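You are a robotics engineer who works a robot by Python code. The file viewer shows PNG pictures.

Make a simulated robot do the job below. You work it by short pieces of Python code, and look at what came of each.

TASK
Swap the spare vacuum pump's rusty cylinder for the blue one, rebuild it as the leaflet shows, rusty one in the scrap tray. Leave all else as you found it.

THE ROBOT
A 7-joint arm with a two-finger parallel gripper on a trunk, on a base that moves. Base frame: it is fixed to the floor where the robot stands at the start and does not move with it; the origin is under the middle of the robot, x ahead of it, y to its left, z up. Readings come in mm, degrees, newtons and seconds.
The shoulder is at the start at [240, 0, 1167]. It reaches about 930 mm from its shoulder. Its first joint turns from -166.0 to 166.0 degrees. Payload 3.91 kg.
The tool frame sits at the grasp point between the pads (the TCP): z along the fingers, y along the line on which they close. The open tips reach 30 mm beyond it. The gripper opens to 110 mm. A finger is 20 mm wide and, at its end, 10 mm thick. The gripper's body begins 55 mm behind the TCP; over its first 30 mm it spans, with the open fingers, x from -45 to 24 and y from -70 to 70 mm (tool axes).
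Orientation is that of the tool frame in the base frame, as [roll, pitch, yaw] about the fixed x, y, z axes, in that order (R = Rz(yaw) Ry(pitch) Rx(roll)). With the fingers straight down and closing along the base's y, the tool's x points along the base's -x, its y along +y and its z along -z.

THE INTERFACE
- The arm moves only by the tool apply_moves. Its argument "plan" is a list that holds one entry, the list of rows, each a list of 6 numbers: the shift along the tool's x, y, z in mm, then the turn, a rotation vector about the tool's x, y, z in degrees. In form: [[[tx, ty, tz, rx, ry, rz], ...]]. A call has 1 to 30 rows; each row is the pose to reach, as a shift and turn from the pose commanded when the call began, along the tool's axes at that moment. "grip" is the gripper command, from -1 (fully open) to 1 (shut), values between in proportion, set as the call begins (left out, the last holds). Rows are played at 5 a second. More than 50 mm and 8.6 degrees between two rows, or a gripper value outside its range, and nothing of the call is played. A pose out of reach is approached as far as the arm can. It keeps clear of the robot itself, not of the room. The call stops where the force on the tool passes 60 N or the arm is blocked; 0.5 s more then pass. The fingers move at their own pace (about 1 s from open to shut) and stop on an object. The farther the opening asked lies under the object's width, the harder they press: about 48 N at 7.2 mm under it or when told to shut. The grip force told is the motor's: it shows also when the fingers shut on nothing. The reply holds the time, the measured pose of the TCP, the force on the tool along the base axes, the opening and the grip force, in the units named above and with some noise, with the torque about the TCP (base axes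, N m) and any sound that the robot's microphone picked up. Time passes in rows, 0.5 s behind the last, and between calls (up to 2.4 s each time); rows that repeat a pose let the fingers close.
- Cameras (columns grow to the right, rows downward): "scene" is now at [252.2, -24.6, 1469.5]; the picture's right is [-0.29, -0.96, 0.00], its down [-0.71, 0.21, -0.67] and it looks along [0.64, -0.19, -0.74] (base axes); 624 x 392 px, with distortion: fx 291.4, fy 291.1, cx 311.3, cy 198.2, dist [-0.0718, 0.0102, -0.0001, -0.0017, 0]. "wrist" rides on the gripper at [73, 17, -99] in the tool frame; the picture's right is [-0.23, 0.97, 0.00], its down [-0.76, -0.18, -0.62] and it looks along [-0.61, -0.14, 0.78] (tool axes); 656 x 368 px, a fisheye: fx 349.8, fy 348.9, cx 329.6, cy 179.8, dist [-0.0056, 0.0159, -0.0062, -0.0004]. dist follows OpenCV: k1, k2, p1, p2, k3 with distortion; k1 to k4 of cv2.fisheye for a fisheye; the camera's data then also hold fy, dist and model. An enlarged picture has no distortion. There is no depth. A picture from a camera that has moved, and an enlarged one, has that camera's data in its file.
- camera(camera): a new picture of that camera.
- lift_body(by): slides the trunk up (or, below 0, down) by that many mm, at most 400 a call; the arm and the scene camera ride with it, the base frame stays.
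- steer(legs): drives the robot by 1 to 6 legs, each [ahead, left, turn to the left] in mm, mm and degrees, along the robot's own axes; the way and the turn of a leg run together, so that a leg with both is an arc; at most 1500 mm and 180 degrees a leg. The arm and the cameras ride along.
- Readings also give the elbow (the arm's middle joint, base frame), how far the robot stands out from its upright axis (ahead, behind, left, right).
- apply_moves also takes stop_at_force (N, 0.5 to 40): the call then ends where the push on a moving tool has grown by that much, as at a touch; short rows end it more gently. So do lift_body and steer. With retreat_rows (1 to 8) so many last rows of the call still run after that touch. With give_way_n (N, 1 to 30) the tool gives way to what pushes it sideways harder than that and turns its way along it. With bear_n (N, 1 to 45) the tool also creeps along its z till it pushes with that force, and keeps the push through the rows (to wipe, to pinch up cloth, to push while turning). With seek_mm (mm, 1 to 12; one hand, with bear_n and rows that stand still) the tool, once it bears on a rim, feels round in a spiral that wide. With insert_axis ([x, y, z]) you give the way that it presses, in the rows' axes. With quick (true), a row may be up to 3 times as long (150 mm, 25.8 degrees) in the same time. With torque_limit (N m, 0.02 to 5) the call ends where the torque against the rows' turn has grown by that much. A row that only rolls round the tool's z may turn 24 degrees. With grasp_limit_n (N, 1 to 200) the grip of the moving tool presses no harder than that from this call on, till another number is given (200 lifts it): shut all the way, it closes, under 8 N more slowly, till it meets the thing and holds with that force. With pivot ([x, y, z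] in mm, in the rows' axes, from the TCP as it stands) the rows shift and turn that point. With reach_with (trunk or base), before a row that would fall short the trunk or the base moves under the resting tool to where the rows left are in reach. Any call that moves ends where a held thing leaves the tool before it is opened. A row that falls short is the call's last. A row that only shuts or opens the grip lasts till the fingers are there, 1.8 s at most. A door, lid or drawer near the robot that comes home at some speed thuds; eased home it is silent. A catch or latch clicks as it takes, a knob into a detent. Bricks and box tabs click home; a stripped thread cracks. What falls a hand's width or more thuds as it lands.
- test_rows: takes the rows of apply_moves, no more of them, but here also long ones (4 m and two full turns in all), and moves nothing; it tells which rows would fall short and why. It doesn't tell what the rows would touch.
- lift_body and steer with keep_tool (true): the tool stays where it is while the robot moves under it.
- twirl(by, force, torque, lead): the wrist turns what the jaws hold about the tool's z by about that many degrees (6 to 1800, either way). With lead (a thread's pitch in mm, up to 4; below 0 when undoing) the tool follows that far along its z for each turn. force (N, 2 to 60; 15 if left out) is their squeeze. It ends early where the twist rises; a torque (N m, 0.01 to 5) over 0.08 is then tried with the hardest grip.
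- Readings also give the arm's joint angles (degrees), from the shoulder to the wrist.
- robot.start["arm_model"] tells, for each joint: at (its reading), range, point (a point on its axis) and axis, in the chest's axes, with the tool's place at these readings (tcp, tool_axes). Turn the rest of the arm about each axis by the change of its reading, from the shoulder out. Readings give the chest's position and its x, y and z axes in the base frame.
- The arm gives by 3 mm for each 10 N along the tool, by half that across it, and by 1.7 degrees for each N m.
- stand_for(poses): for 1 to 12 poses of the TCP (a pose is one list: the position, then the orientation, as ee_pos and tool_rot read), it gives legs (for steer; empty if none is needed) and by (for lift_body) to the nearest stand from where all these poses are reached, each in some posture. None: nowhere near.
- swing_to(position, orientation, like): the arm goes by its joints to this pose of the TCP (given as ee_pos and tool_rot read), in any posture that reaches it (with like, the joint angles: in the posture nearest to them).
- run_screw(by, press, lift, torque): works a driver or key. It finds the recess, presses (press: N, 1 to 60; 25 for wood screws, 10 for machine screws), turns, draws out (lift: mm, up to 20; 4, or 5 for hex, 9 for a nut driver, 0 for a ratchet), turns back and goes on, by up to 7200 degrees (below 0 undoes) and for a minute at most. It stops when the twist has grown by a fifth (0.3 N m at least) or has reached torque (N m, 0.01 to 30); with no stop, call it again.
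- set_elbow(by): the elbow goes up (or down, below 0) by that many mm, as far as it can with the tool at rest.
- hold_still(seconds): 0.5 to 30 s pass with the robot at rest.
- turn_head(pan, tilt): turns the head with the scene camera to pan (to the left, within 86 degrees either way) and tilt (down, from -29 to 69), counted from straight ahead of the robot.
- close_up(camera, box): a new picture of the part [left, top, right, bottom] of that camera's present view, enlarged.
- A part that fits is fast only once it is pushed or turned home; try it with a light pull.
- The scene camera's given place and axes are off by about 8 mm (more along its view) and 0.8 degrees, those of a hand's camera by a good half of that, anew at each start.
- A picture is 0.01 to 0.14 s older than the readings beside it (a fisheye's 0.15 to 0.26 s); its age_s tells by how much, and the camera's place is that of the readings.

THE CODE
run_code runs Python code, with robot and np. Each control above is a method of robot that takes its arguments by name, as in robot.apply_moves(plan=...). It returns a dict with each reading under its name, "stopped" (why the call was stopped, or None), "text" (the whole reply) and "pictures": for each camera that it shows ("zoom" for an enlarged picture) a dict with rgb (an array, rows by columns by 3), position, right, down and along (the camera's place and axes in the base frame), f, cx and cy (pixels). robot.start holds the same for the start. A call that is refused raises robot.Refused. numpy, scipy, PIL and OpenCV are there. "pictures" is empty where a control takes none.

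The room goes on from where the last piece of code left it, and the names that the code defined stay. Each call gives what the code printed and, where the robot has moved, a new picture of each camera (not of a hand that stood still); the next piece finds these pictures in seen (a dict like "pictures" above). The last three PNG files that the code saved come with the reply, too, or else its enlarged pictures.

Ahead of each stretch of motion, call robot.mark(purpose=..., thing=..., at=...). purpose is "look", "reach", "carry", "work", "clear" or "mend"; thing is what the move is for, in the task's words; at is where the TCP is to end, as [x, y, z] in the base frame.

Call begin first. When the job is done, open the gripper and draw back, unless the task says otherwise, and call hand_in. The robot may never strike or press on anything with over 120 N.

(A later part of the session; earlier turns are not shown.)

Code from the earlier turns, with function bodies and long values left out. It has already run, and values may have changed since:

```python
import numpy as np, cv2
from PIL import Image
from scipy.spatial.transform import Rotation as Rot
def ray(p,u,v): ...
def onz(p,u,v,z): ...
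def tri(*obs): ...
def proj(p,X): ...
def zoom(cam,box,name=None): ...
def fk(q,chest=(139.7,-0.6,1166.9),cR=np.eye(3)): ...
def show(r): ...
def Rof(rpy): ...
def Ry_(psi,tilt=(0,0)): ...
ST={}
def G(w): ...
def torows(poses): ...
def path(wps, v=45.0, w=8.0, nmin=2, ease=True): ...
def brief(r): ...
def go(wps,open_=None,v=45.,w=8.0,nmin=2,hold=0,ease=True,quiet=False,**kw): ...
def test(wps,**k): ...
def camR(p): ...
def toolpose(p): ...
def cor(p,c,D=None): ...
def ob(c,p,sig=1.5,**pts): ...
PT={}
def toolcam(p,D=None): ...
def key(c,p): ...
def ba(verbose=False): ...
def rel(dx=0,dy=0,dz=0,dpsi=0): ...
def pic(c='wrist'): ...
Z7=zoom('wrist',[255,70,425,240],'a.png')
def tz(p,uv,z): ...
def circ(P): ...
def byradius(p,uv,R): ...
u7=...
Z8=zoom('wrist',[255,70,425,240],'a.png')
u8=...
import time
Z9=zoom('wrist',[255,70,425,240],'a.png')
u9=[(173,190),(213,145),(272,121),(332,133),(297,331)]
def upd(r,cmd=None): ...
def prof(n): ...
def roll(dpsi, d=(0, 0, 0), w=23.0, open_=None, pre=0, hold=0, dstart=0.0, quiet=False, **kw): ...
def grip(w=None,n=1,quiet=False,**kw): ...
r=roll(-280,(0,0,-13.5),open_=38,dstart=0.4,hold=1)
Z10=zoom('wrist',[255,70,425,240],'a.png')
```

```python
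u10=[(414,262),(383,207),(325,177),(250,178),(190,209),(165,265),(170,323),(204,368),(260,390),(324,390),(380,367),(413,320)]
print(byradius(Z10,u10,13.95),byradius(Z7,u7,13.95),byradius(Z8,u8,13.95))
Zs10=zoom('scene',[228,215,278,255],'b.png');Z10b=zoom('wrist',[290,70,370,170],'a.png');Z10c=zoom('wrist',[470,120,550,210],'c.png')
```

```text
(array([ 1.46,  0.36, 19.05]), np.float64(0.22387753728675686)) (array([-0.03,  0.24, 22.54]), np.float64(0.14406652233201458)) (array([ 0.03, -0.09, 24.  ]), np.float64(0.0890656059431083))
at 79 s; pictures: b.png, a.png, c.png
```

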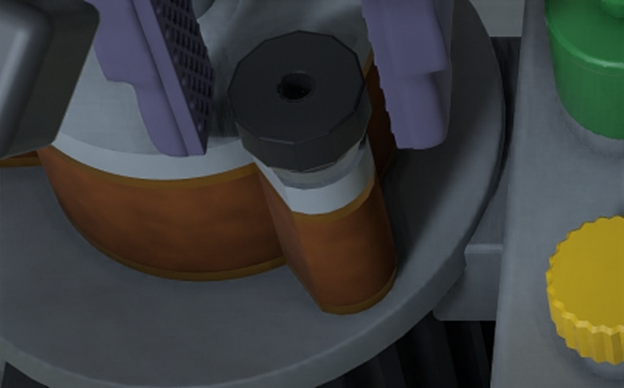

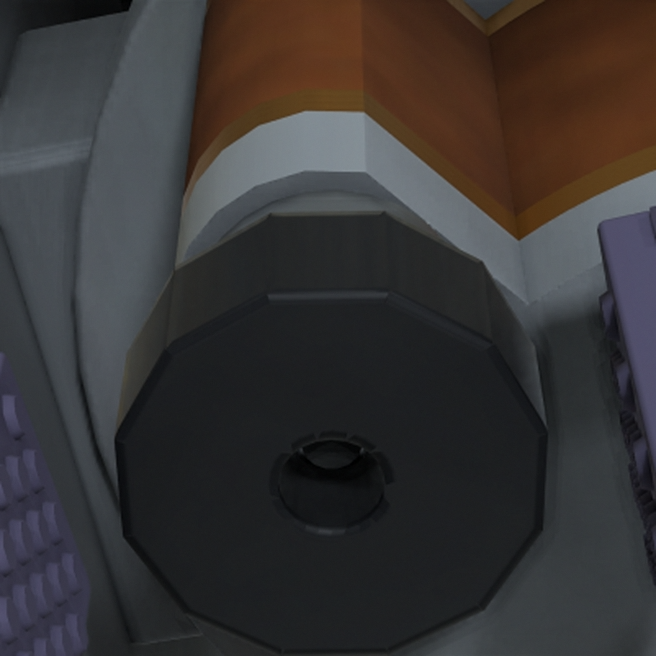

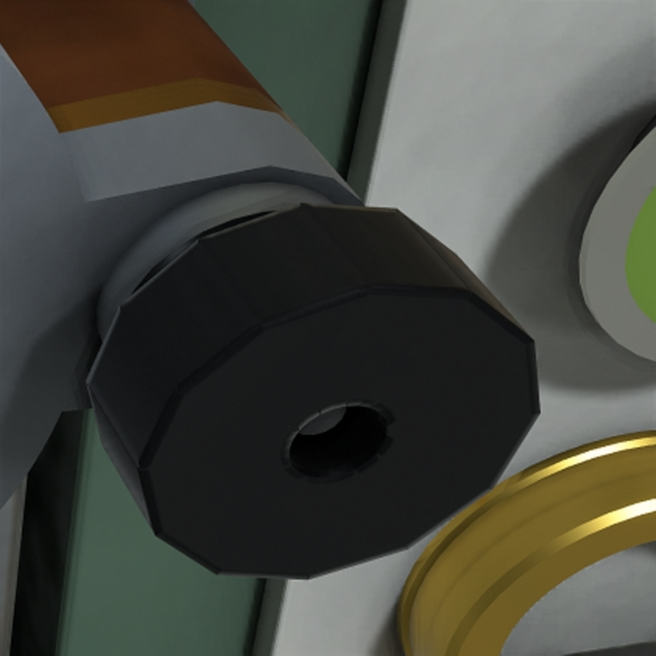

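```python
ob('w',Z10c,sig=3,B=(340,440))
def shift(d,n=2,hold=0,quiet=False,open_=None,**kw):
    d=np.array(d,float);dl=ST['cR'].T@d;rows=[[*map(float,dl*a),0.,0.,0.] for a in prof(n)];rows+=[rows[-1]]*hold
    if open_ is not None: kw['grip']=G(open_)
    r=robot.apply_moves(plan=[rows],**kw)
    upd(r,None if (r['stopped'] or 'out of reach' in r['text']) else (ST['cp']+d,ST['cR']))
    if not quiet: brief(r)
    return r
robot.mark(purpose='work',thing='near thumb nut',at=[694.2,7.4,1021])
r=shift(ST['cR']@[0.9,0.2,0],n=1,hold=7,grip=1.0,grasp_limit_n=30)
r=roll(285,(0,0,1.0),hold=1)
r=shift((0,0,2),n=2,hold=2)
Z11=zoom('wrist',[255,70,425,240],'a.png');print(toolpose(Z11)[0])
```

```text
t81.5 pos[695.2, 8.7, 1019.0] rot[-179.7, 0.2, 175.2] F[0.8, 0.4, 3.1] T[-0.02, 0.02, 0.05] op25.2 ff26.8 q[-92.7, 89.4, 80.0, 133.2, 83.5, 97.2, 132.0] el[453.5, 269.8, 1170.8]   ['mean force: [0.2, -0.05, 2.74]', "joints allow a turn about the tool's z of: [40.0, -300.0]"]
t84.9 pos[694.7, 8.9, 1021.3] rot[179.7, -0.2, 100.3] F[1.4, 1.8, 0.8] T[0.3, -0.04, -0.03] op25.2 ff26.6 q[-94.3, 107.9, 87.7, 133.2, 75.6, 79.6, -150.4] el[441.1, 256.9, 1280.7]   ["joints allow a turn about the tool's z of: [320.0, -20.0]"]
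t85.7 pos[694.7, 8.9, 1021.3] rot[179.8, -0.2, 100.3] F[2.5, 2.9, -5.8] T[0.2, -0.03, -0.03] op25.2 ff26.9 q[-94.3, 108.0, 87.6, 133.2, 75.5, 79.6, -150.4] el[441.1, 256.9, 1280.7]   ['mean force: [1.85, 3.16, -5.2]', "joints allow a turn about the tool's z of: [320.0, -20.0]"]
[ 694.56    9.39 1019.34]
at 86 s; pictures: scene, wrist, a.png
```

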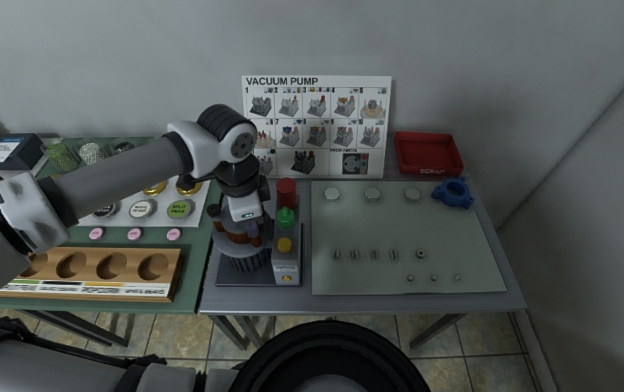

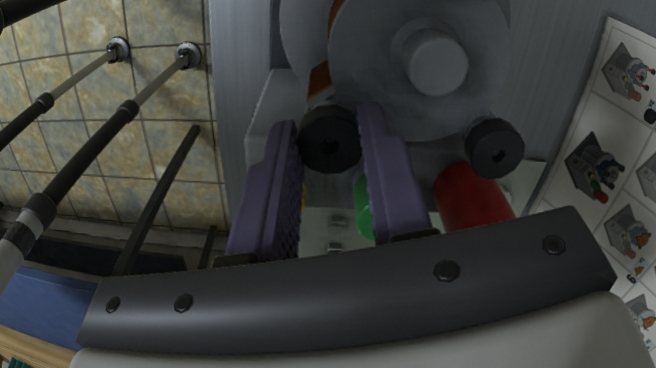

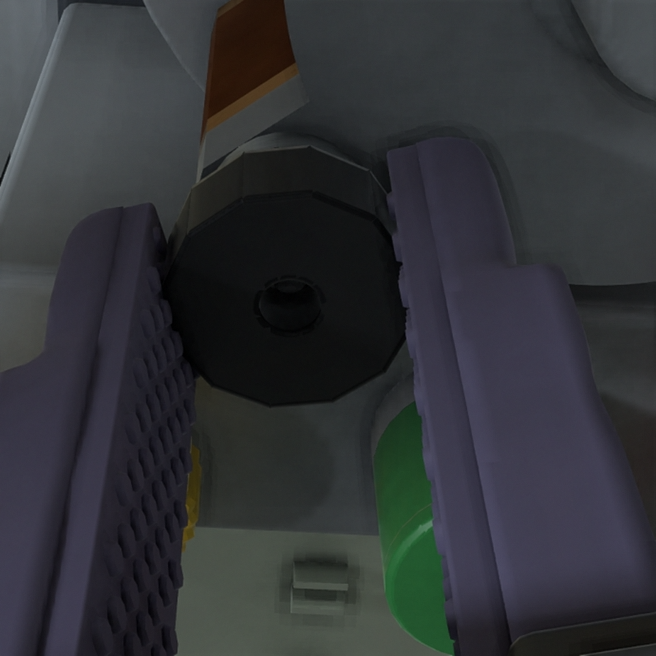

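```python
import re
def meanF(r):
    m=re.search(r'mean force: \[(.*?)\]',r['text']);return np.array([float(x) for x in m.group(1).split(',')]) if m else np.array(r['wrist_force'])
def undo_stroke(ang=295,pull=2.0,lim=30,pre=4):
    n=int(np.ceil(ang/23+2));t=prof(n);lead=ang/360
    rows=[[0.]*6]*pre+[[0.,0.,float(-lead*a),0.,0.,float(-ang*a)] for a in t]+[[0.,0.,-lead-pull,0.,0.,float(-ang)]]*3
    r=robot.apply_moves(plan=[rows],grip=1.0,grasp_limit_n=lim)
    ST['psi']+=ang;upd(r,None if r['stopped'] else (ST['cp']+[0,0,lead+pull],Ry_(ST['psi'])));brief(r);return r
for i in range(2):
    r=roll(-295,(0,0.2,-1.6 if i==0 else -2.0),open_=36,pre=2)
    r=undo_stroke()
    if r['stopped'] or meanF(r)[2]>-2: break
Z11=zoom('wrist',[255,70,425,240],'a.png');print(toolpose(Z11)[0],ST['cp'])
```

```text
t90.4 pos[694.4, 7.8, 1019.9] rot[-179.7, 0.2, 164.9] F[-0.2, 0.5, -0.3] T[0.01, 0.02, -0.02] op35.9 ff0.0 q[-92.7, 90.1, 80.2, 133.2, 83.1, 96.6, 142.1] el[450.9, 271.5, 1175.1]   ["joints allow a turn about the tool's z of: [30.0, -270.0]"]
t95.8 pos[695.5, 8.1, 1021.3] rot[179.7, 0.1, 100.3] F[1.0, 2.4, -6.0] T[0.07, -0.03, 0.0] op26.6 ff26.3 q[-94.6, 108.4, 87.3, 133.2, 74.9, 79.2, -149.9] el[438.0, 254.7, 1282.2]   ['mean force: [0.51, 3.17, -5.13]', "joints allow a turn about the tool's z of: [320.0, -20.0]"]
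t101.2 pos[693.7, 6.7, 1020.5] rot[-179.7, 0.5, 164.9] F[-0.2, 0.4, 0.6] T[-0.01, -0.02, 0.04] op35.9 ff0.1 q[-92.8, 89.9, 79.9, 133.3, 83.1, 96.8, 142.0] el[452.8, 271.7, 1174.0]   ["joints allow a turn about the tool's z of: [30.0, -260.0]"]
t106.4 pos[694.7, 8.2, 1024.8] rot[179.7, 0.4, 100.0] F[-0.8, -0.6, 0.6] T[-0.02, -0.02, 0.02] op25.2 ff28.0 q[-94.9, 109.3, 86.8, 132.9, 73.6, 78.8, -149.1] el[437.6, 252.5, 1288.0]   ['mean force: [-0.39, 0.7, -0.09]', "joints allow a turn about the tool's z of: [320.0, -20.0]"]
[ 694.74    8.8  1023.03] [ 694.12    8.08 1024.54]
at 106 s; pictures: scene, wrist, a.png
```

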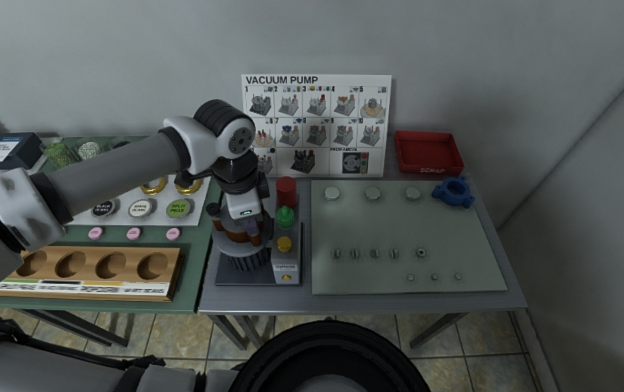

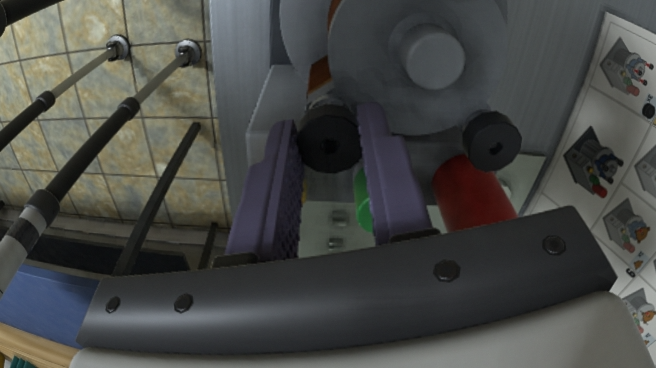

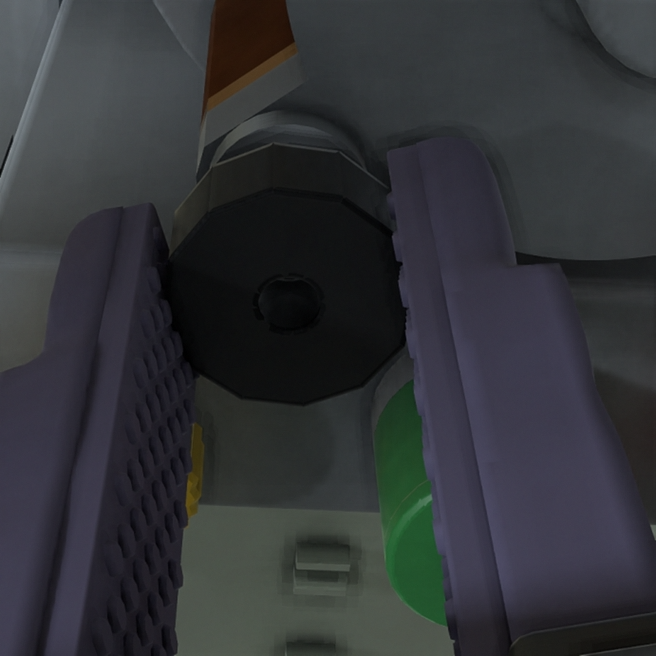

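```python
def chest(r=None):
    r=r or ST['r'];return np.array(r['chest position']),np.array(r['chest axes']).T
def jac(q,c,cR):
    p,R,_=fk(q,c,cR);J=np.zeros((6,7))
    for i in range(7):
        q2=np.array(q,float);q2[i]+=.01;p2,R2,_=fk(q2,c,cR);J[:3,i]=(p2-p)/.01;J[3:,i]=np.degrees(Rot.from_matrix(R2@R.T).as_rotvec())/.01
    return p,R,J
def sim(poses,q=None):
    c,cR=chest();q=np.array(q if q is not None else ST['r']['joint angles'],float);out=[]
    for P,Rt in poses:
        for it in range(12):
            p,R,J=jac(q,c,cR);e=np.r_[P-p,np.degrees(Rot.from_matrix(Rt@R.T).as_rotvec())]
            dq=np.linalg.pinv(J)@e;q=q+dq*min(1,2/(np.abs(dq).max()+1e-9))
        out.append((q.copy(),fk(q,c,cR)[2][3]))
    return out
poses,_=path([(694,8,1050,455),(700,-120,1060,380),(760,-230,950,300),(760,-230,840,290)])
for (P,R),(q,e) in list(zip(poses,sim(poses)))[::3]: print(P,np.round(q),np.round(e))
```

```text
[ 694.04    8.06 1039.96] [ -95.  110.   84.  132.   71.   81. -146.] [ 433.  253. 1292.]
[ 694.44   -7.14 1055.39] [ -93.  108.   81.  132.   70.   84. -128.] [ 445.  253. 1285.]
[ 696.09  -52.8  1058.85] [ -86.  107.   79.  133.   70.   86. -113.] [ 487.  242. 1277.]
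[ 698.75 -104.1  1059.94] [-77. 106.  79. 132.  71.  87. -98.] [ 537.  220. 1269.]
[ 706.01 -142.87 1056.34] [-69. 104.  79. 130.  73.  89. -80.] [ 578.  195. 1257.]
[ 725.72 -181.19 1037.27] [-61. 101.  83. 126.  77.  90. -60.] [ 618.  164. 1237.]
[ 748.73 -215.25 1001.28] [-53.  97.  88. 121.  83.  89. -38.] [ 650.  133. 1211.]
[ 760.   -230.    923.67] [-50.  91.  96. 118.  92.  84. -16.] [ 664.  116. 1169.]
[ 760. -230.  840.] [-49.  85. 106. 115. 101.  78. -10.] [ 666.  110. 1127.]
at 106 s; pictures: none, as the robot has not moved
```

```python
poses,_=path([(694,8,1050,457),(715,-130,1058,425),(765,-330,990,400),(780,-420,890,390)])
o=sim(poses)
for (P,R),(q,e) in list(zip(poses,o))[1::2]: print(P,np.round(q),np.round(e))
# self-motion from the last pose
c,cR=chest();q=o[-1][0].copy();P,Rt=np.array([780,-420,865.]),Ry_(390);q=sim([(P,Rt)],q)[0][0]
SM=[];prev=None
for i in range(120):
    p,R,J=jac(q,c,cR);n=np.linalg.svd(J)[2][-1]
    n=n*(-np.sign(n[2]) if prev is None else np.sign(n@prev));prev=n
    q=q+3*n
    for it in range(2):
        p,R,J=jac(q,c,cR);q=q+np.linalg.pinv(J)@np.r_[P-p,np.degrees(Rot.from_matrix(Rt@R.T).as_rotvec())]
    SM.append(q.copy())
    if i%8==0: print(np.round(q),np.round(fk(q,c,cR)[2][3]))
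```

```text
[ 694.62    3.35 1052.42] [ -95.  110.   82.  132.   70.   82. -142.] [ 435.  252. 1295.]
[ 703.4   -58.3  1057.05] [ -85.  110.   82.  132.   69.   83. -137.] [ 492.  233. 1296.]
[ 717.48 -142.56 1057.53] [ -69.  111.   83.  128.   69.   82. -134.] [ 569.  185. 1298.]
[ 738.18 -224.57 1038.94] [ -53.  110.   88.  121.   72.   81. -131.] [ 637.  120. 1287.]
[ 758.82 -301.93 1005.56] [ -39.  106.   94.  112.   76.   80. -127.] [ 684.   48. 1263.]
[ 772.59 -370.99  955.76] [ -27.  101.  100.  102.   81.   78. -121.] [ 710.  -21. 1228.]
[ 779.3  -414.17  899.13] [ -19.   96.  104.   94.   85.   75. -116.] [ 719.  -68. 1192.]
[ -18.   91.  105.   92.   89.   75. -116.] [ 720.  -76. 1164.]
[ -20.   79.   93.   92.  101.   87. -115.] [ 713.  -66. 1096.]
[ -19.   67.   82.   92.  113.   98. -111.] [ 694.  -71. 1030.]
[ -16.   56.   69.   92.  125.  108. -106.] [666. -90. 976.]
[-10.  47.  55.  92. 138. 116. -98.] [ 635. -117.  936.]
[ -1.  41.  41.  92. 150. 121. -90.] [ 604. -147.  910.]
[  9.  37.  25.  92. 162. 124. -82.] [ 577. -177.  895.]
[ 20.  34.  10.  92. 173. 126. -74.] [ 552. -206.  888.]
[ 32.  34.  -6.  92. 184. 126. -66.] [ 528. -235.  888.]
[ 43.  36. -22.  92. 196. 125. -58.] [ 505. -265.  893.]
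[ 54.  40. -38.  92. 207. 122. -49.] [ 482. -297.  906.]
[ 62.  46. -53.  92. 220. 117. -41.] [ 458. -332.  930.]
[ 69.  54. -66.  92. 232. 110. -34.] [ 437. -369.  967.]
[ 73.  65. -79.  92. 245. 101. -28.] [ 422. -402. 1019.]
[ 74.  77. -91.  92. 257.  89. -24.] [ 419. -424. 1083.]
at 106 s; pictures: none, as the robot has not moved
```

```python
robot.mark(purpose='carry',thing='near thumb nut',at=[765,-250,838])
r=shift((0,0,14),n=3,stop_at_force=8)
if not r['stopped']:
    r=go([rel(0,-3,18,-3),(715,-130,1056,410),(755,-230,990,360),(765,-250,900,335)])
ZA=zoom('scene',[205,195,285,255],'a.png')
```

```text
t107.4 pos[693.0, 8.1, 1037.6] rot[179.7, 0.4, 100.0] F[0.3, -0.2, 0.2] T[-0.01, 0.01, -0.01] op25.2 ff27.6 q[-95.5, 110.2, 84.6, 132.5, 71.5, 79.9, -148.5] el[433.7, 251.5, 1292.3]   ["joints allow a turn about the tool's z of: [320.0, -20.0]"]
t111.4 pos[766.1, -251.1, 901.3] rot[179.8, -0.2, -25.1] F[0.0, 0.8, 0.3] T[-0.03, -0.02, 0.01] op25.2 ff27.9 q[-45.4, 93.5, 101.8, 114.9, 91.9, 77.7, -56.3] el[677.1, 88.1, 1183.4]   ["joints allow a turn about the tool's z of: [220.0, -110.0]"]
at 111 s; pictures: scene, wrist, a.png
```

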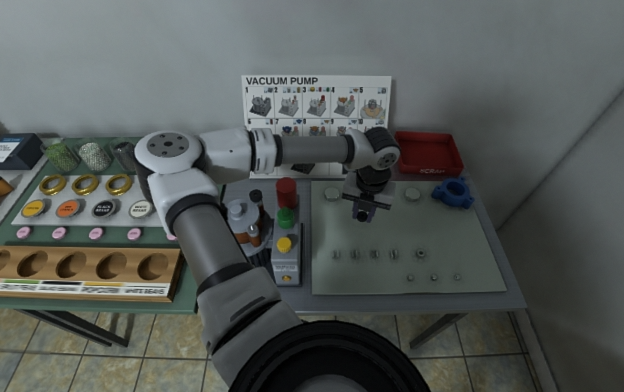

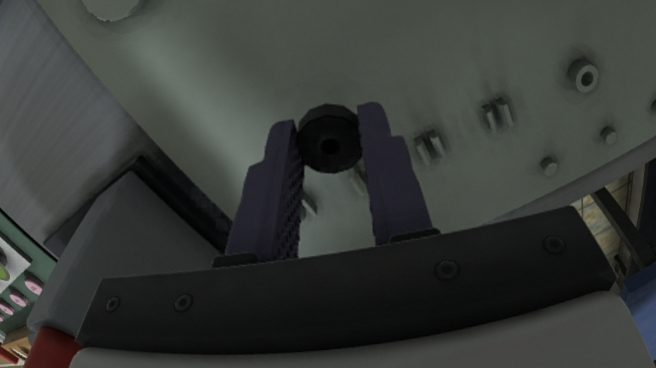

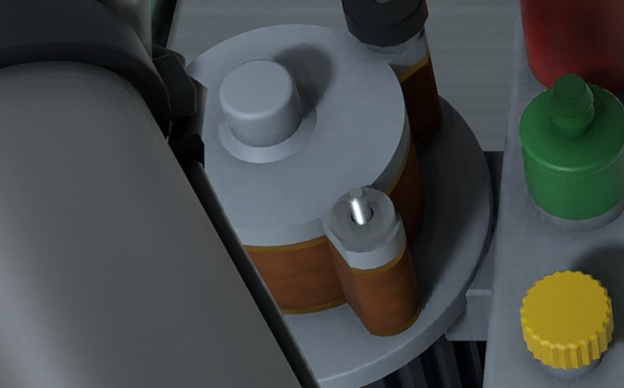

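```python
Z12=zoom('wrist',[520,45,656,190],'a.png');Z12s=zoom('scene',[385,235,475,292],'b.png');W12=pic()
r=go([(765,-250,852,333)],v=25,quiet=True)
r=shift((0,0,-26),n=6,stop_at_force=3)
```

```text
t114.0 pos[765.7, -253.2, 843.6] rot[180.0, -0.6, -26.8] F[-0.1, 0.4, 0.1] T[0.04, 0.03, -0.02] op25.2 ff27.1 q[-44.0, 89.3, 107.9, 112.7, 98.3, 73.4, -55.2] el[679.8, 81.3, 1150.9] | STOP: stopped in row 4: the force on the tool changed by as much as was asked; the commanded pose now lies on the row's line, as far along as the tool got ["joints allow a turn about the tool's z of: [220.0, -120.0]", "stopped in row 4: the force on the tool changed by as much as was asked; the commanded pose now lies on the row's line, as far along as the tool got"]
at 114 s; pictures: scene, wrist, a.png, b.png
```

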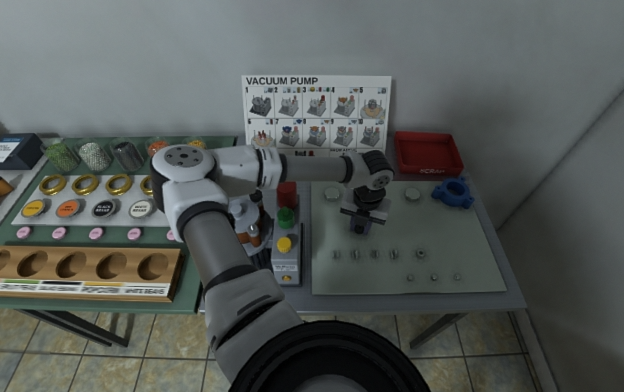

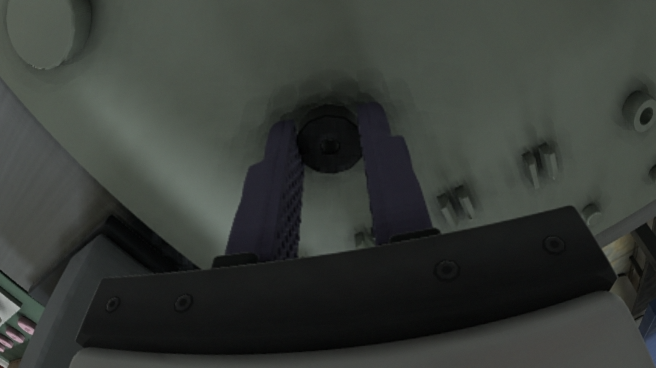

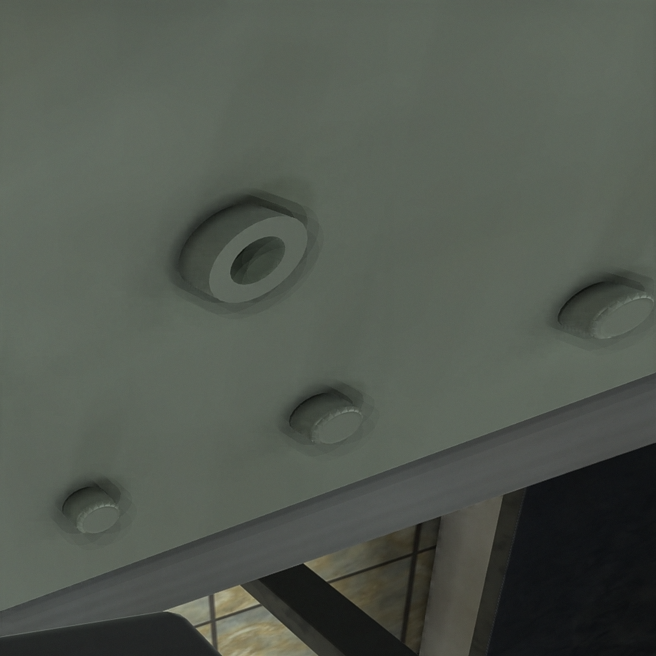

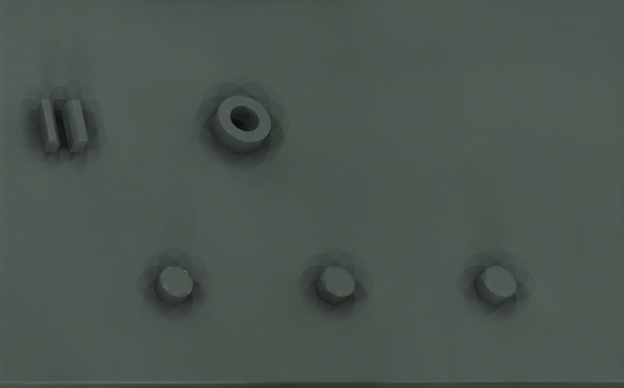

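```python
ob('w',Z12,ring=(258,259),p1=(99,518),p2=(337,428),p3=(624,317));ob('s',Z12s,ring=(244,118),p1=(176,281),p2=(337,281),p3=(498,280))
Z13=zoom('wrist',[0,0,110,100],'b.png');Z13s=zoom('scene',[335,205,385,245],'a.png');W13=pic()
ob('w',W13,sig=1.5,ring=(645,116))
ba()
print(toolpose(W13)[0])
Z13n=zoom('wrist',[255,70,425,240],'c.png')
```

```text
cost 19.098978626611434 s [ -7.55  -6.76 -14.18   0.16  -0.01  -0.71] [3.04 2.53 2.26 0.23 0.25 0.15] w [-1.02 -1.43  0.89 -0.    0.23  0.13] [0.34 0.45 0.81 0.15 0.1  0.12]
A [694.24   7.74 997.08] [0.5  0.57 1.17]
B [742.37  87.08 996.56] [1.34 1.02 1.64]
C [769.32  -1.19 998.13] [1.12 0.68 1.53]
K [736.29  39.09 995.74] [1.06 0.84 1.61]
b1 [ 894.73 -199.32  818.89] [2.14 1.24 2.65]
b2 [ 878.76 -318.31  817.99] [3.62 2.8  5.  ]
b3 [ 869.23 -440.4   811.15] [3.4  3.41 4.58]
p1 [ 613.6  -346.51  813.98] [0.92 0.71 1.16]
p2 [ 605.99 -405.55  814.27] [1.01 0.8  1.16]
p3 [ 598.82 -464.97  814.4 ] [1.1  0.94 1.19]
ring [ 673.4  -394.39  816.42] [0.93 0.78 1.11]
[ 765.66 -252.74  842.88]
at 114 s; pictures: b.png, a.png, c.png
```

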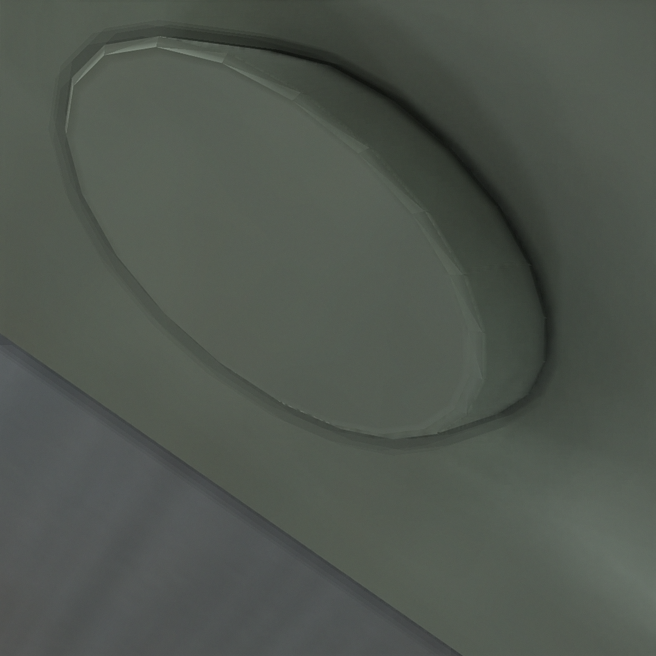

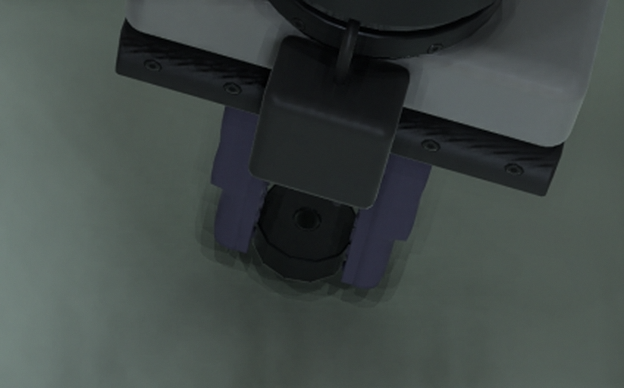

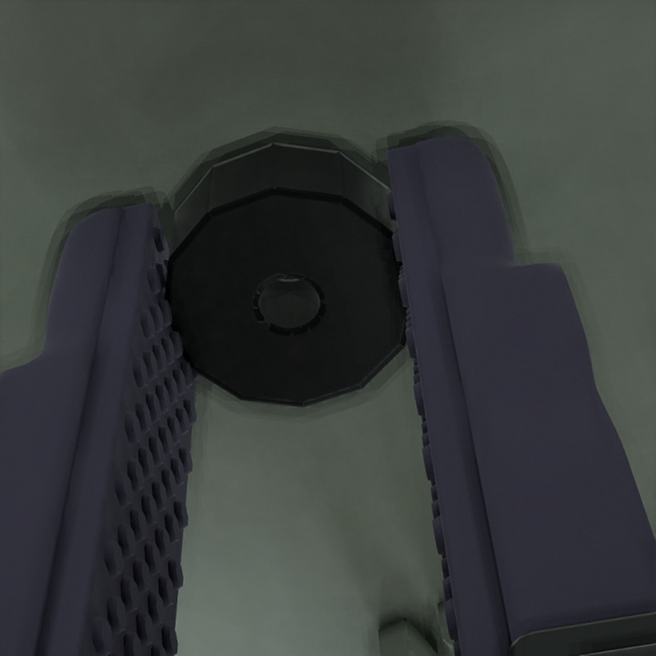

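```python
q=cor(Z12,'w')
print('post top r',circ([onz(q,u,v,814) for u,v in [(118,510),(108,504),(90,508),(79,524),(90,533),(110,526)]]))
for z in (803,805,807,809): print(z,circ([onz(q,u,v,z) for u,v in [(63,508),(70,493),(83,486),(98,486)]]), [np.linalg.norm(onz(q,u,v,z)[:2]-PT['p1'][:2]) for u,v in [(63,508),(70,493),(83,486),(98,486)]],[np.linalg.norm(onz(q,u,v,z)[:2]-PT['p2'][:2]) for u,v in [(289,422),(300,403),(330,392)]])
q=cor(Z13,'w')
for z in (816,818,820): print(z,circ([onz(q,u,v,z) for u,v in [(66,132),(70,82),(104,47),(157,38),(225,58),(298,96),(367,149),(425,211),(467,275),(484,333),(483,385),(450,425),(395,438),(300,413),(205,347),(125,262)]]))
# cover lug top / gasket / cylinder in Z10b, along the lug's edge
q=cor(Z10b,'w')
def zedge(q,uv,P):  # height at which the ray passes the vertical through P
    o,d=ray(q,*uv);t=((P[:2]-o[:2])@d[:2])/(d[:2]@d[:2]);return o+t*d
for z in (978,980,982): print(z,[onz(q,u,v,z) for u,v in [(364,171),(526,303),(305,171),(254,187),(215,215)]])
```

```text
post top r (array([ 613.37, -346.1 ]), np.float64(5.457820193925737), np.float64(0.15526353557615827))
803 (array([ 611.32, -347.08]), np.float64(5.708021635528236), np.float64(0.024589130722453112)) [np.float64(5.35750811363305), np.float64(3.450043514541318), np.float64(3.8038354683246016), np.float64(5.681227845155909)] [np.float64(5.034318913762666), np.float64(2.5597477066359495), np.float64(6.30470426124556)]
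805 (array([ 613.52, -346.57]), np.float64(5.649270921085213), np.float64(0.024336043208992263)) [np.float64(5.5700365474142455), np.float64(5.583864368965394), np.float64(5.557625354133179), np.float64(5.68416356731456)] [np.float64(5.299790287709457), np.float64(5.04491306605636), np.float64(6.058802760674983)]
807 (array([ 615.72, -346.05]), np.float64(5.590520206445005), np.float64(0.024082955696239323)) [np.float64(6.58805557675984), np.float64(7.756416332401573), np.float64(7.554459399664057), np.float64(6.51495833432219)] [np.float64(6.6014137964149455), np.float64(7.534285901803742), np.float64(6.8215522205401085)]
809 (array([ 617.92, -345.54]), np.float64(5.531769491902533), np.float64(0.02382986818313343)) [np.float64(8.11384006599105), np.float64(9.942341743465926), np.float64(9.644539180432272), np.float64(7.917149091843667)] [np.float64(8.474492785934881), np.float64(10.024732262748232), np.float64(8.320020867530717)]
816 (array([ 897.07, -196.18]), np.float64(22.68061998526025), np.float64(0.2552884935028476))
818 (array([ 895.88, -197.85]), np.float64(22.317795408781166), np.float64(0.25120461309749104))
820 (array([ 894.7 , -199.51]), np.float64(21.95497083229702), np.float64(0.24712073269212906))
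978 [array([683.54,  14.61, 978.  ]), array([696.37,  22.39, 978.  ]), array([682.33,  10.86, 978.  ]), array([682.36,   7.25, 978.  ]), array([683.47,   4.07, 978.  ])]
980 [array([682.65,  14.86, 980.  ]), array([695.29,  22.53, 980.  ]), array([681.45,  11.17, 980.  ]), array([681.49,   7.61, 980.  ]), array([682.58,   4.48, 980.  ])]
982 [array([681.76,  15.11, 982.  ]), array([694.21,  22.67, 982.  ]), array([680.58,  11.48, 982.  ]), array([680.61,   7.97, 982.  ]), array([681.69,   4.89, 982.  ])]
at 114 s; pictures: none, as the robot has not moved
```

```python
NUT=[(ST['cp'].copy(),ST['psi'])]
robot.mark(purpose='clear',thing='near thumb nut',at=[765,-251,880])
r=shift((0,0,-0.7),n=1,hold=2,open_=40,quiet=True)
N1pic=zoom('wrist',[255,70,425,240])
ST['cp'][:2]=[765.3,-251.5]
robot.mark(purpose='reach',thing='left thumb nut',at=[742.4,87,1017.5])
r=go([rel(0,0,45,-3),(760,-215,1000,290),(745,-110,1062,245),(742,50,1062,190),(742.4,87,1040,180),(742.4,87,1017.5,180)],hold=1)
Z14=zoom('wrist',[255,70,425,240],'a.png');print(toolpose(Z14)[0])
```

```text
t120.8 pos[745.0, 87.5, 1013.6] rot[-179.8, 0.2, 179.7] F[-0.6, -0.7, -0.3] T[-0.01, 0.03, 0.02] op40.2 ff0.0 q[-94.9, 89.5, 82.0, 119.9, 86.5, 96.9, 142.9] el[440.5, 277.8, 1170.9]   ["joints allow a turn about the tool's z of: [20.0, -310.0]"]
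[ 744.04   86.66 1012.44]
at 121 s; pictures: scene, wrist, a.png
```

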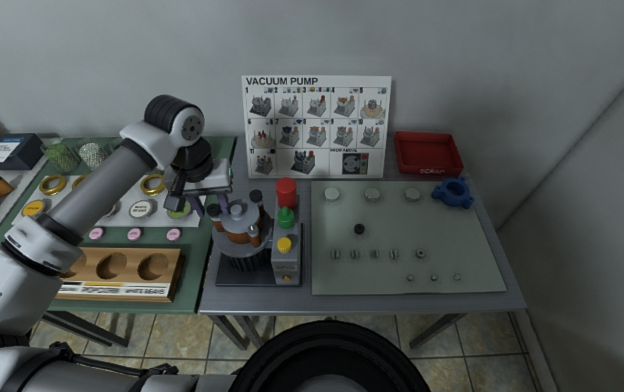

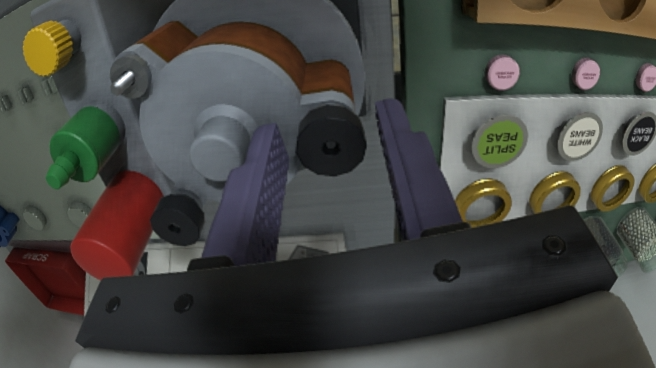

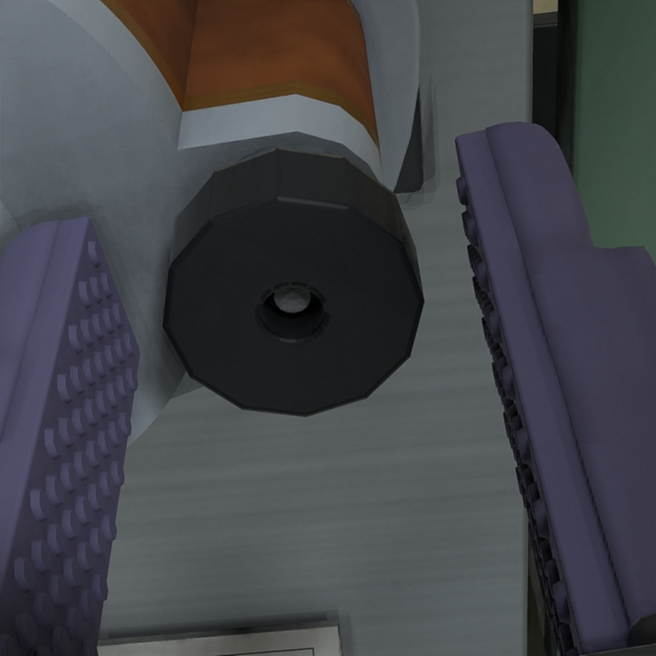

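```python
u14=[(424,300),(405,243),(350,205),(276,195),(207,215),(169,262),(163,325),(190,376),(243,410),(306,416),(367,398),(410,357)]
o,e=byradius(Z14,u14,13.95);print(o,e)
Z14a=zoom('wrist',[95,40,175,120],'a.png');Z14c=zoom('wrist',[140,180,220,260],'b.png');Image.fromarray(N1pic['rgb']).save('c.png')
print(toolpose(N1pic)[0])
```

```text
[ 1.49  0.6  14.76] 0.15254431119062004
[ 765.69 -251.61  841.48]
at 121 s; pictures: a.png, b.png, c.png
```

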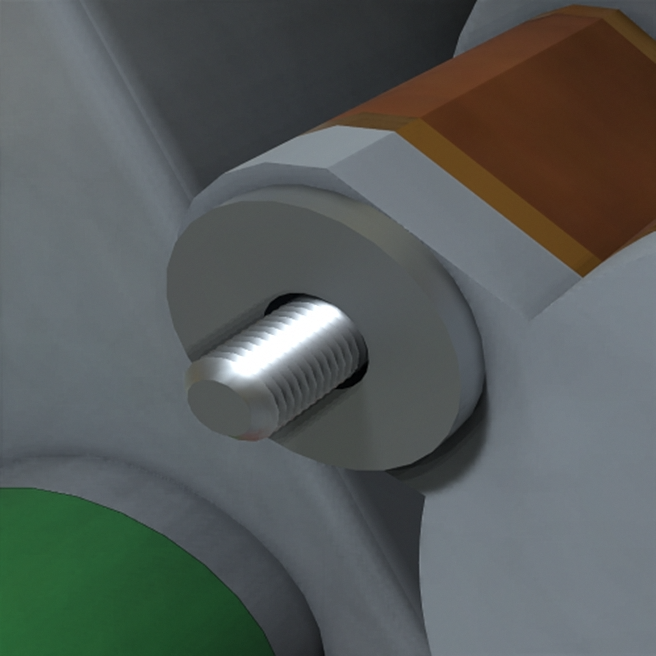

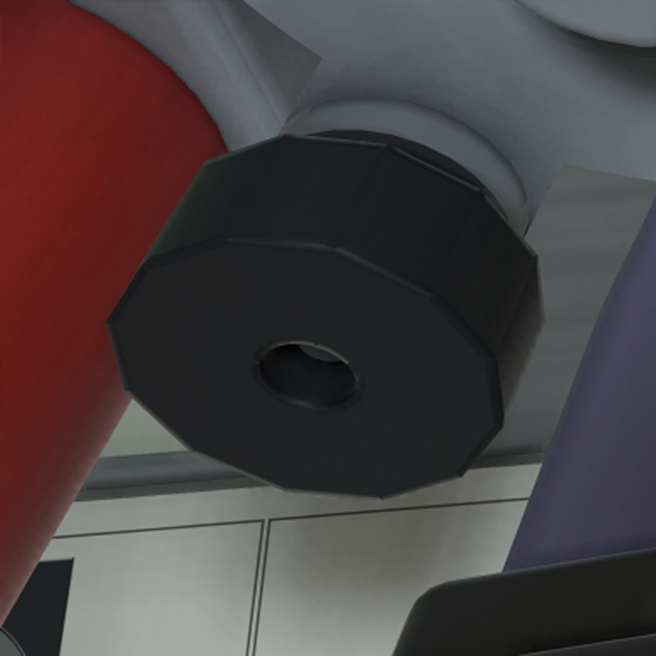

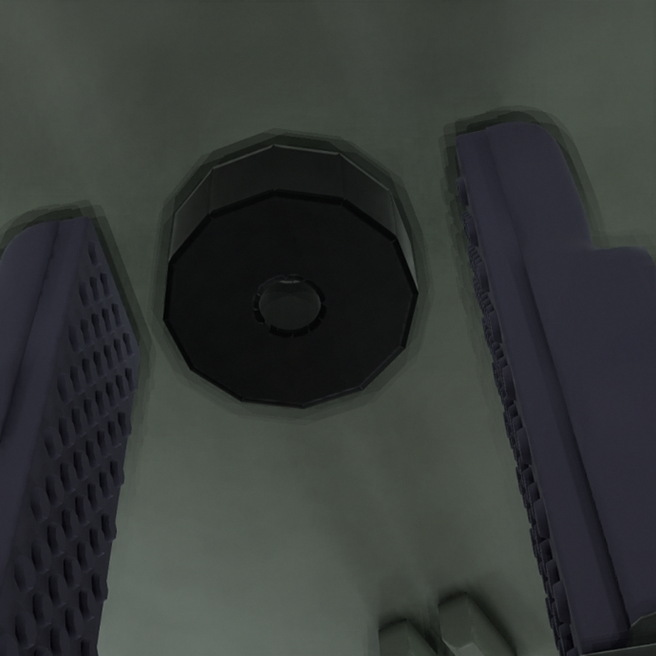

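```python
ob('w',Z14,B=(293,311));ob('w',Z14c,sig=3,C=(308,376));ob('w',Z14a,sig=3,sA=(216,407))
def sk(d): return np.array([[0,-d[2],d[1]],[d[2],0,-d[0]],[-d[1],d[0],0]])
def rv(R): return Rot.from_matrix(R).as_rotvec()
def ex(w): return Rot.from_rotvec(w).as_matrix()
DEG=np.pi/180
ST['cp']=np.array([744.5,87.1,1013.0]);ST['cR']=ex(np.array([-.4,-.3,-.1])*DEG)@Ry_(180);ST['psi']=180
ST['P']=np.diag([.7,.7,.7,.12*DEG,.12*DEG,.15*DEG])**2
def setpsi():
    R=ST['cR'];y=np.degrees(np.arctan2(R[1,0],R[0,0]));ST['psi']=y+360*round((ST['psi']-y)/360)
def meas(p,R,sp=1.3,sr=.3):
    z=np.r_[p-ST['cp'],rv(R@ST['cR'].T)];P=ST['P'];K=P@np.linalg.inv(P+np.diag([sp]*3+[sr*DEG]*3)**2);x=K@z
    ST['cp']=ST['cp']+x[:3];ST['cR']=ex(x[3:])@ST['cR'];ST['P']=(np.eye(6)-K)@P;setpsi()
def take(r,free=None):
    ST['r']=r;ST['p']=np.array(r['ee_pos'],float);ST['R']=Rof(r['tool_rot'])
    if free is None: free=np.linalg.norm(meanF(r))<2.5+ST.get('load',0) and np.linalg.norm(r['wrist_torque'])<.13
    if free:
        meas(ST['p'],ST['R']);meas(*toolpose(pic()))
def rebase(r,dpsi=0):
    ST['psi']+=dpsi;p2,R2=toolpose(pic());R=Rof(r['tool_rot']);y=np.degrees(np.arctan2(R[1,0],R[0,0]))
    ST['cp']=(np.array(r['ee_pos'])+p2)/2;setpsi0=ST['psi'];y+=360*round((setpsi0-y)/360)
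    y0=np.degrees(np.arctan2(ST['cR'][1,0],ST['cR'][0,0]));ST['cR']=ST['cR']@ex([0,0,-(y-y0)*DEG]);ST['psi']=y
    ST['P']=np.diag([1,1,1,.15*DEG,.15*DEG,.3*DEG])**2;take(r)
def play(rows,quiet=False,open_=None,**kw):
    if open_ is not None: kw['grip']=G(open_)
    rows=[[float(a) for a in row] for row in rows]
    r=robot.apply_moves(plan=[rows],**kw);A=np.array(rows);p0,R0=ST['cp'].copy(),ST['cR'].copy();last=A[-1]
    odd=bool(r['stopped']) or 'out of reach' in r['text'] or any(k in kw for k in ('bear_n','give_way_n','reach_with'))
    if odd and not any(k in kw for k in ('bear_n','give_way_n','reach_with')):
        B=np.vstack([np.zeros(6),A]);t=np.linspace(0,len(A),60*len(A)+1);Q=np.stack([np.interp(t,np.arange(len(B)),B[:,i]) for i in range(6)],1)
        pm=R0.T@((np.array(r['ee_pos'])+toolpose(pic())[0])/2-meanF(r)*[.15,.15,.3]-p0);Rm=Rot.from_matrix(R0.T@Rof(r['tool_rot']))
        err=np.linalg.norm(Q[:,:3]-pm,axis=1)**2+(np.degrees((Rot.from_rotvec(Q[:,3:]*DEG).inv()*Rm).magnitude())*3)**2
        last=Q[np.argmin(err)]
    d=R0@last[:3];ST['cp']=p0+d;ST['cR']=R0@ex(last[3:]*DEG);ST['psi']-=last[5];setpsi()
    F=np.eye(6);F[:3,3:]=-sk(d);ST['P']=F@ST['P']@F.T+np.diag([.03]*3+[.005*DEG]*3)**2
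    if odd:
        if any(k in kw for k in ('bear_n','give_way_n','reach_with')):
            ST['cp']=(np.array(r['ee_pos'])+toolpose(pic())[0])/2-meanF(r)*[.15,.15,.3];ST['P'][:3,:3]+=np.eye(3)
        else:
            u=d/(np.linalg.norm(d)+1e-9);ST['P'][:3,:3]+=np.outer(u,u)*1.5+np.eye(3)*.05;ST['P'][5,5]+=(.3*DEG)**2*(abs(A[-1,5])>1)
    take(r)
    if not quiet: brief(r)
    return r
def brief(r):
    known=('time','ee_pos','tool_rot','wrist_force','wrist_torque','opening','finger_force','joint angles','elbow','trunk travel','robot x','stands out','chest ','head pan','joints allow','mean force','stopped in')
    ex_=[l for l in r['text'].split('\n') if not l.startswith(known)]
    print(f"t{r['time']} cmd{np.round(ST['cp'],1)} psi{ST['psi']:.1f} ee{r['ee_pos']} rot{r['tool_rot']} F{meanF(r)} T{r['wrist_torque']} op{r['opening']} ff{r['finger_force']} q6,7{r['joint angles'][5:]} elz{r['elbow'][2]}",'| STOP: '+r['stopped'][:90] if r['stopped'] else '',ex_ or '')
def torows(poses):
    p0,R0=ST['cp'],ST['cR'];rows=[];prev=np.zeros(3)
    for p,R in poses:
        w=rv(R0.T@R);a=np.linalg.norm(w)
        if a>1e-6:
            w=min([w*(1+k*2*np.pi/a) for k in (-1,0,1)],key=lambda x:np.linalg.norm(x-prev))
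        prev=w;rows.append([*(R0.T@(np.array(p)-p0)),*np.degrees(w)])
    return rows
def go(wps,v=45.,w=8.0,nmin=2,hold=0,ease=True,quiet=False,pre=0,**kw):
    poses,psi=path(wps,v,w,nmin,ease);poses=[(ST['cp'].copy(),ST['cR'].copy())]*pre+poses+[poses[-1]]*hold
    k=int(np.ceil(len(poses)/30));m=int(np.ceil(len(poses)/k))
    while poses:
        part,poses=poses[:m],poses[m:]
        r=play(torows(part),quiet=True,**kw)
        if r['stopped'] or 'out of reach' in r['text']: break
    if not quiet: brief(r)
    return r
def shift(d,n=2,hold=0,pre=0,level=False,dpsi=0,**kw):
    dl=ST['cR'].T@np.array(d,float);w=np.degrees(rv(ST['cR'].T@Ry_(ST['psi']+dpsi))) if level else np.array([0,0,-dpsi])
    rows=[[0.]*6]*pre+[[*(dl*a),*(w*a)] for a in prof(n)];return play(rows+[rows[-1]]*hold,**kw)
def roll(dpsi,d=(0,0,0),w=23.,pre=0,hold=0,dstart=0.,**kw):
    n=max(2,int(np.ceil(abs(dpsi)/w+2)));t=prof(n);dl=ST['cR'].T@np.array(d,float);s=np.clip((t-dstart)/(1-dstart),0,1)
    rows=[[0.]*6]*pre+[[*(dl*b),0.,0.,-dpsi*a] for a,b in zip(t,s)];return play(rows+[rows[-1]]*hold,**kw)
def undo_stroke(ang=295,pull=2.0,lim=30,pre=4):
    n=int(np.ceil(ang/23+2));t=prof(n);lead=ang/360
    rows=[[0.]*6]*pre+[[0.,0.,-lead*a,0.,0.,-ang*a] for a in t]+([[0.,0.,-lead-pull,0.,0.,-ang]]*3 if pull else [])
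    return play(rows,grip=1.0,grasp_limit_n=lim)
def centre(o,depth):  # shift that puts a thing seen at o (tool frame) on the axis at that depth
    return ST['cR']@np.array([o[0],o[1],o[2]-depth])
robot.mark(purpose='work',thing='left thumb nut',at=[743,87.7,1016])
r=shift(centre(o,18),n=2,level=True,hold=1)
Z15=zoom('wrist',[255,70,425,240],'a.png');print(proj(toolcam(Z15),[0,0,18]))
r=play([[0]*6]*5+[[0,0,0,0,0,-1.5],[0,0,0,0,0,-3],[0,0,0,0,0,-3],[0,0,0,0,0,-3]],grip=1.0,grasp_limit_n=48)
```

```text
t121.6 cmd[ 742.7   88.  1016.2] psi179.9 ee[742.0, 88.7, 1015.7] rot[-179.9, 0.3, 179.7] F[-0.4  0.   0.4] T[-0.01, 0.01, 0.0] op40.2 ff0.0 q6,7[97.1, 143.0] elz1175.1  
[[289.54 307.86]]
t124.4 cmd[ 742.7   88.  1016.2] psi182.9 ee[742.6, 86.8, 1014.8] rot[-179.8, -0.1, -177.7] F[ 1.71 -4.68  0.17] T[-0.24, 0.01, -0.15] op26.5 ff48.2 q6,7[97.2, 140.2] elz1170.7
at 124 s; pictures: scene, wrist, a.png
```

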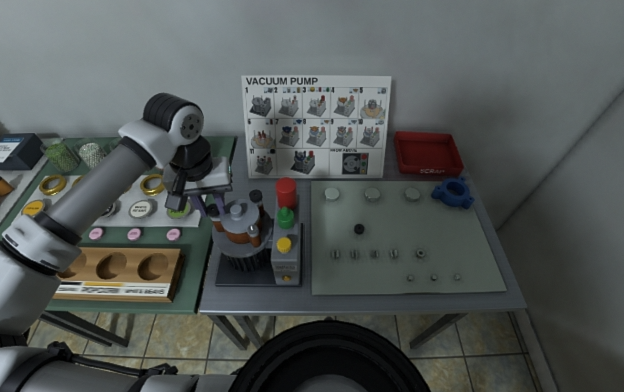

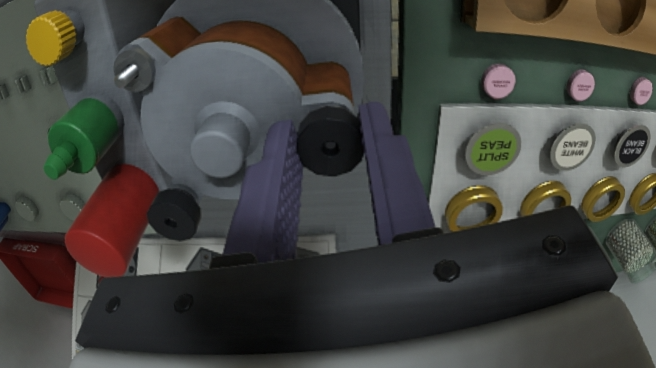

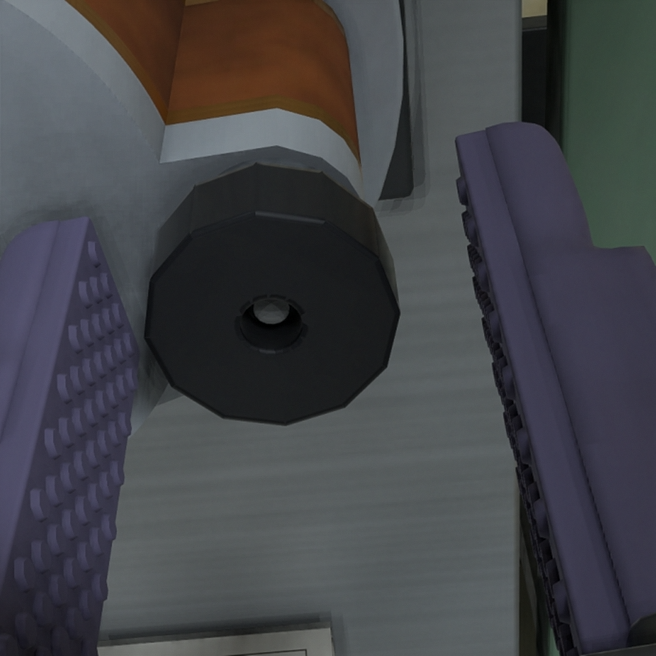

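```python
def undo_stroke(ang=295,pull=2.0,lim=30,pre=4,d=(0,0,0)):
    n=int(np.ceil(ang/23+2));t=prof(n);lead=ang/360;dl=ST['cR'].T@np.array(d,float)
    rows=[[0.]*6]*pre+[[*(dl*min(1,3*a)+[0,0,-lead*a]),0.,0.,-ang*a] for a in t]+([[*(dl+[0,0,-lead-pull]),0.,0.,-ang]]*3 if pull else [])
    return play(rows,grip=1.0,grasp_limit_n=lim)
r=undo_stroke(297,pull=0,lim=48,pre=0,d=(.5,-1.2,0));pulled=0
for i in range(5):
    f=meanF(r);dd=np.clip(f[:2]*.08,-.5,.5)
    r=roll(-300,(dd[0],dd[1],-pulled),open_=36,pre=2)
    pulled=2.0 if i>=2 else 0
    r=undo_stroke(300,pull=pulled)
    if r['stopped'] or (pulled and meanF(r)[2]>-2): break
Z16=zoom('wrist',[255,70,425,240],'a.png')
```

```text
t127.8 cmd[ 743.    86.8 1016.7] psi479.8 ee[742.2, 86.4, 1017.1] rot[-180.0, 0.0, 119.6] F[-0.6 -0.6 -0.1] T[0.03, 0.0, -0.01] op26.4 ff47.6 q6,7[81.6, -154.6] elz1268.6  
t132.3 cmd[ 742.8   86.9 1016.8] psi179.7 ee[742.9, 87.2, 1016.8] rot[179.6, 0.1, 179.5] F[ 0.8 -1.  -0.2] T[0.02, -0.03, 0.01] op36.4 ff0.1 q6,7[96.9, 143.1] elz1180.1  
t137.3 cmd[ 742.8   86.9 1017.7] psi479.7 ee[742.3, 87.5, 1018.7] rot[179.9, -0.3, 120.3] F[ 2.8 -0.9 -0.1] T[0.0, 0.0, -0.04] op25.1 ff25.6 q6,7[81.7, -155.1] elz1269.8  
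t141.7 cmd[ 743.1   86.9 1017.5] psi179.7 ee[743.8, 85.7, 1017.2] rot[-180.0, -0.1, 179.5] F[0.3 0.3 0.6] T[-0.01, -0.03, 0.01] op35.9 ff0.1 q6,7[97.1, 143.1] elz1178.0  
t146.9 cmd[ 743.1   86.9 1018.3] psi479.7 ee[743.2, 86.2, 1017.8] rot[-180.0, 0.0, 119.8] F[ 2.1 -2.3 -0.7] T[-0.05, 0.01, -0.03] op27.0 ff26.4 q6,7[82.1, -154.8] elz1264.0  
t151.8 cmd[ 743.2   86.8 1018.5] psi179.7 ee[743.2, 87.0, 1019.9] rot[-180.0, 0.0, 179.9] F[ 0.9 -0.1  0.5] T[0.01, 0.02, 0.01] op35.6 ff0.1 q6,7[97.5, 142.8] elz1176.9  
t157.4 cmd[ 743.2   86.8 1021.4] psi479.7 ee[743.8, 85.5, 1021.1] rot[180.0, 0.0, 119.9] F[-0.53 -3.32 -2.33] T[-0.06, -0.13, -0.02] op26.8 ff25.8 q6,7[82.2, -155.1] elz1266.7  
t161.9 cmd[ 743.    86.7 1019.4] psi179.7 ee[742.3, 87.2, 1020.7] rot[-179.9, -0.2, 179.9] F[ 0.7 -1.   0.5] T[0.0, 0.01, 0.02] op35.9 ff0.0 q6,7[97.5, 142.8] elz1177.3  
t167.3 cmd[ 742.9   86.8 1022.2] psi479.7 ee[741.8, 87.1, 1021.9] rot[179.9, -0.3, 119.9] F[-0.34  0.    0.07] T[-0.01, 0.0, 0.01] op24.9 ff26.5 q6,7[83.2, -155.1] elz1263.2
at 167 s; pictures: scene, wrist, a.png
```

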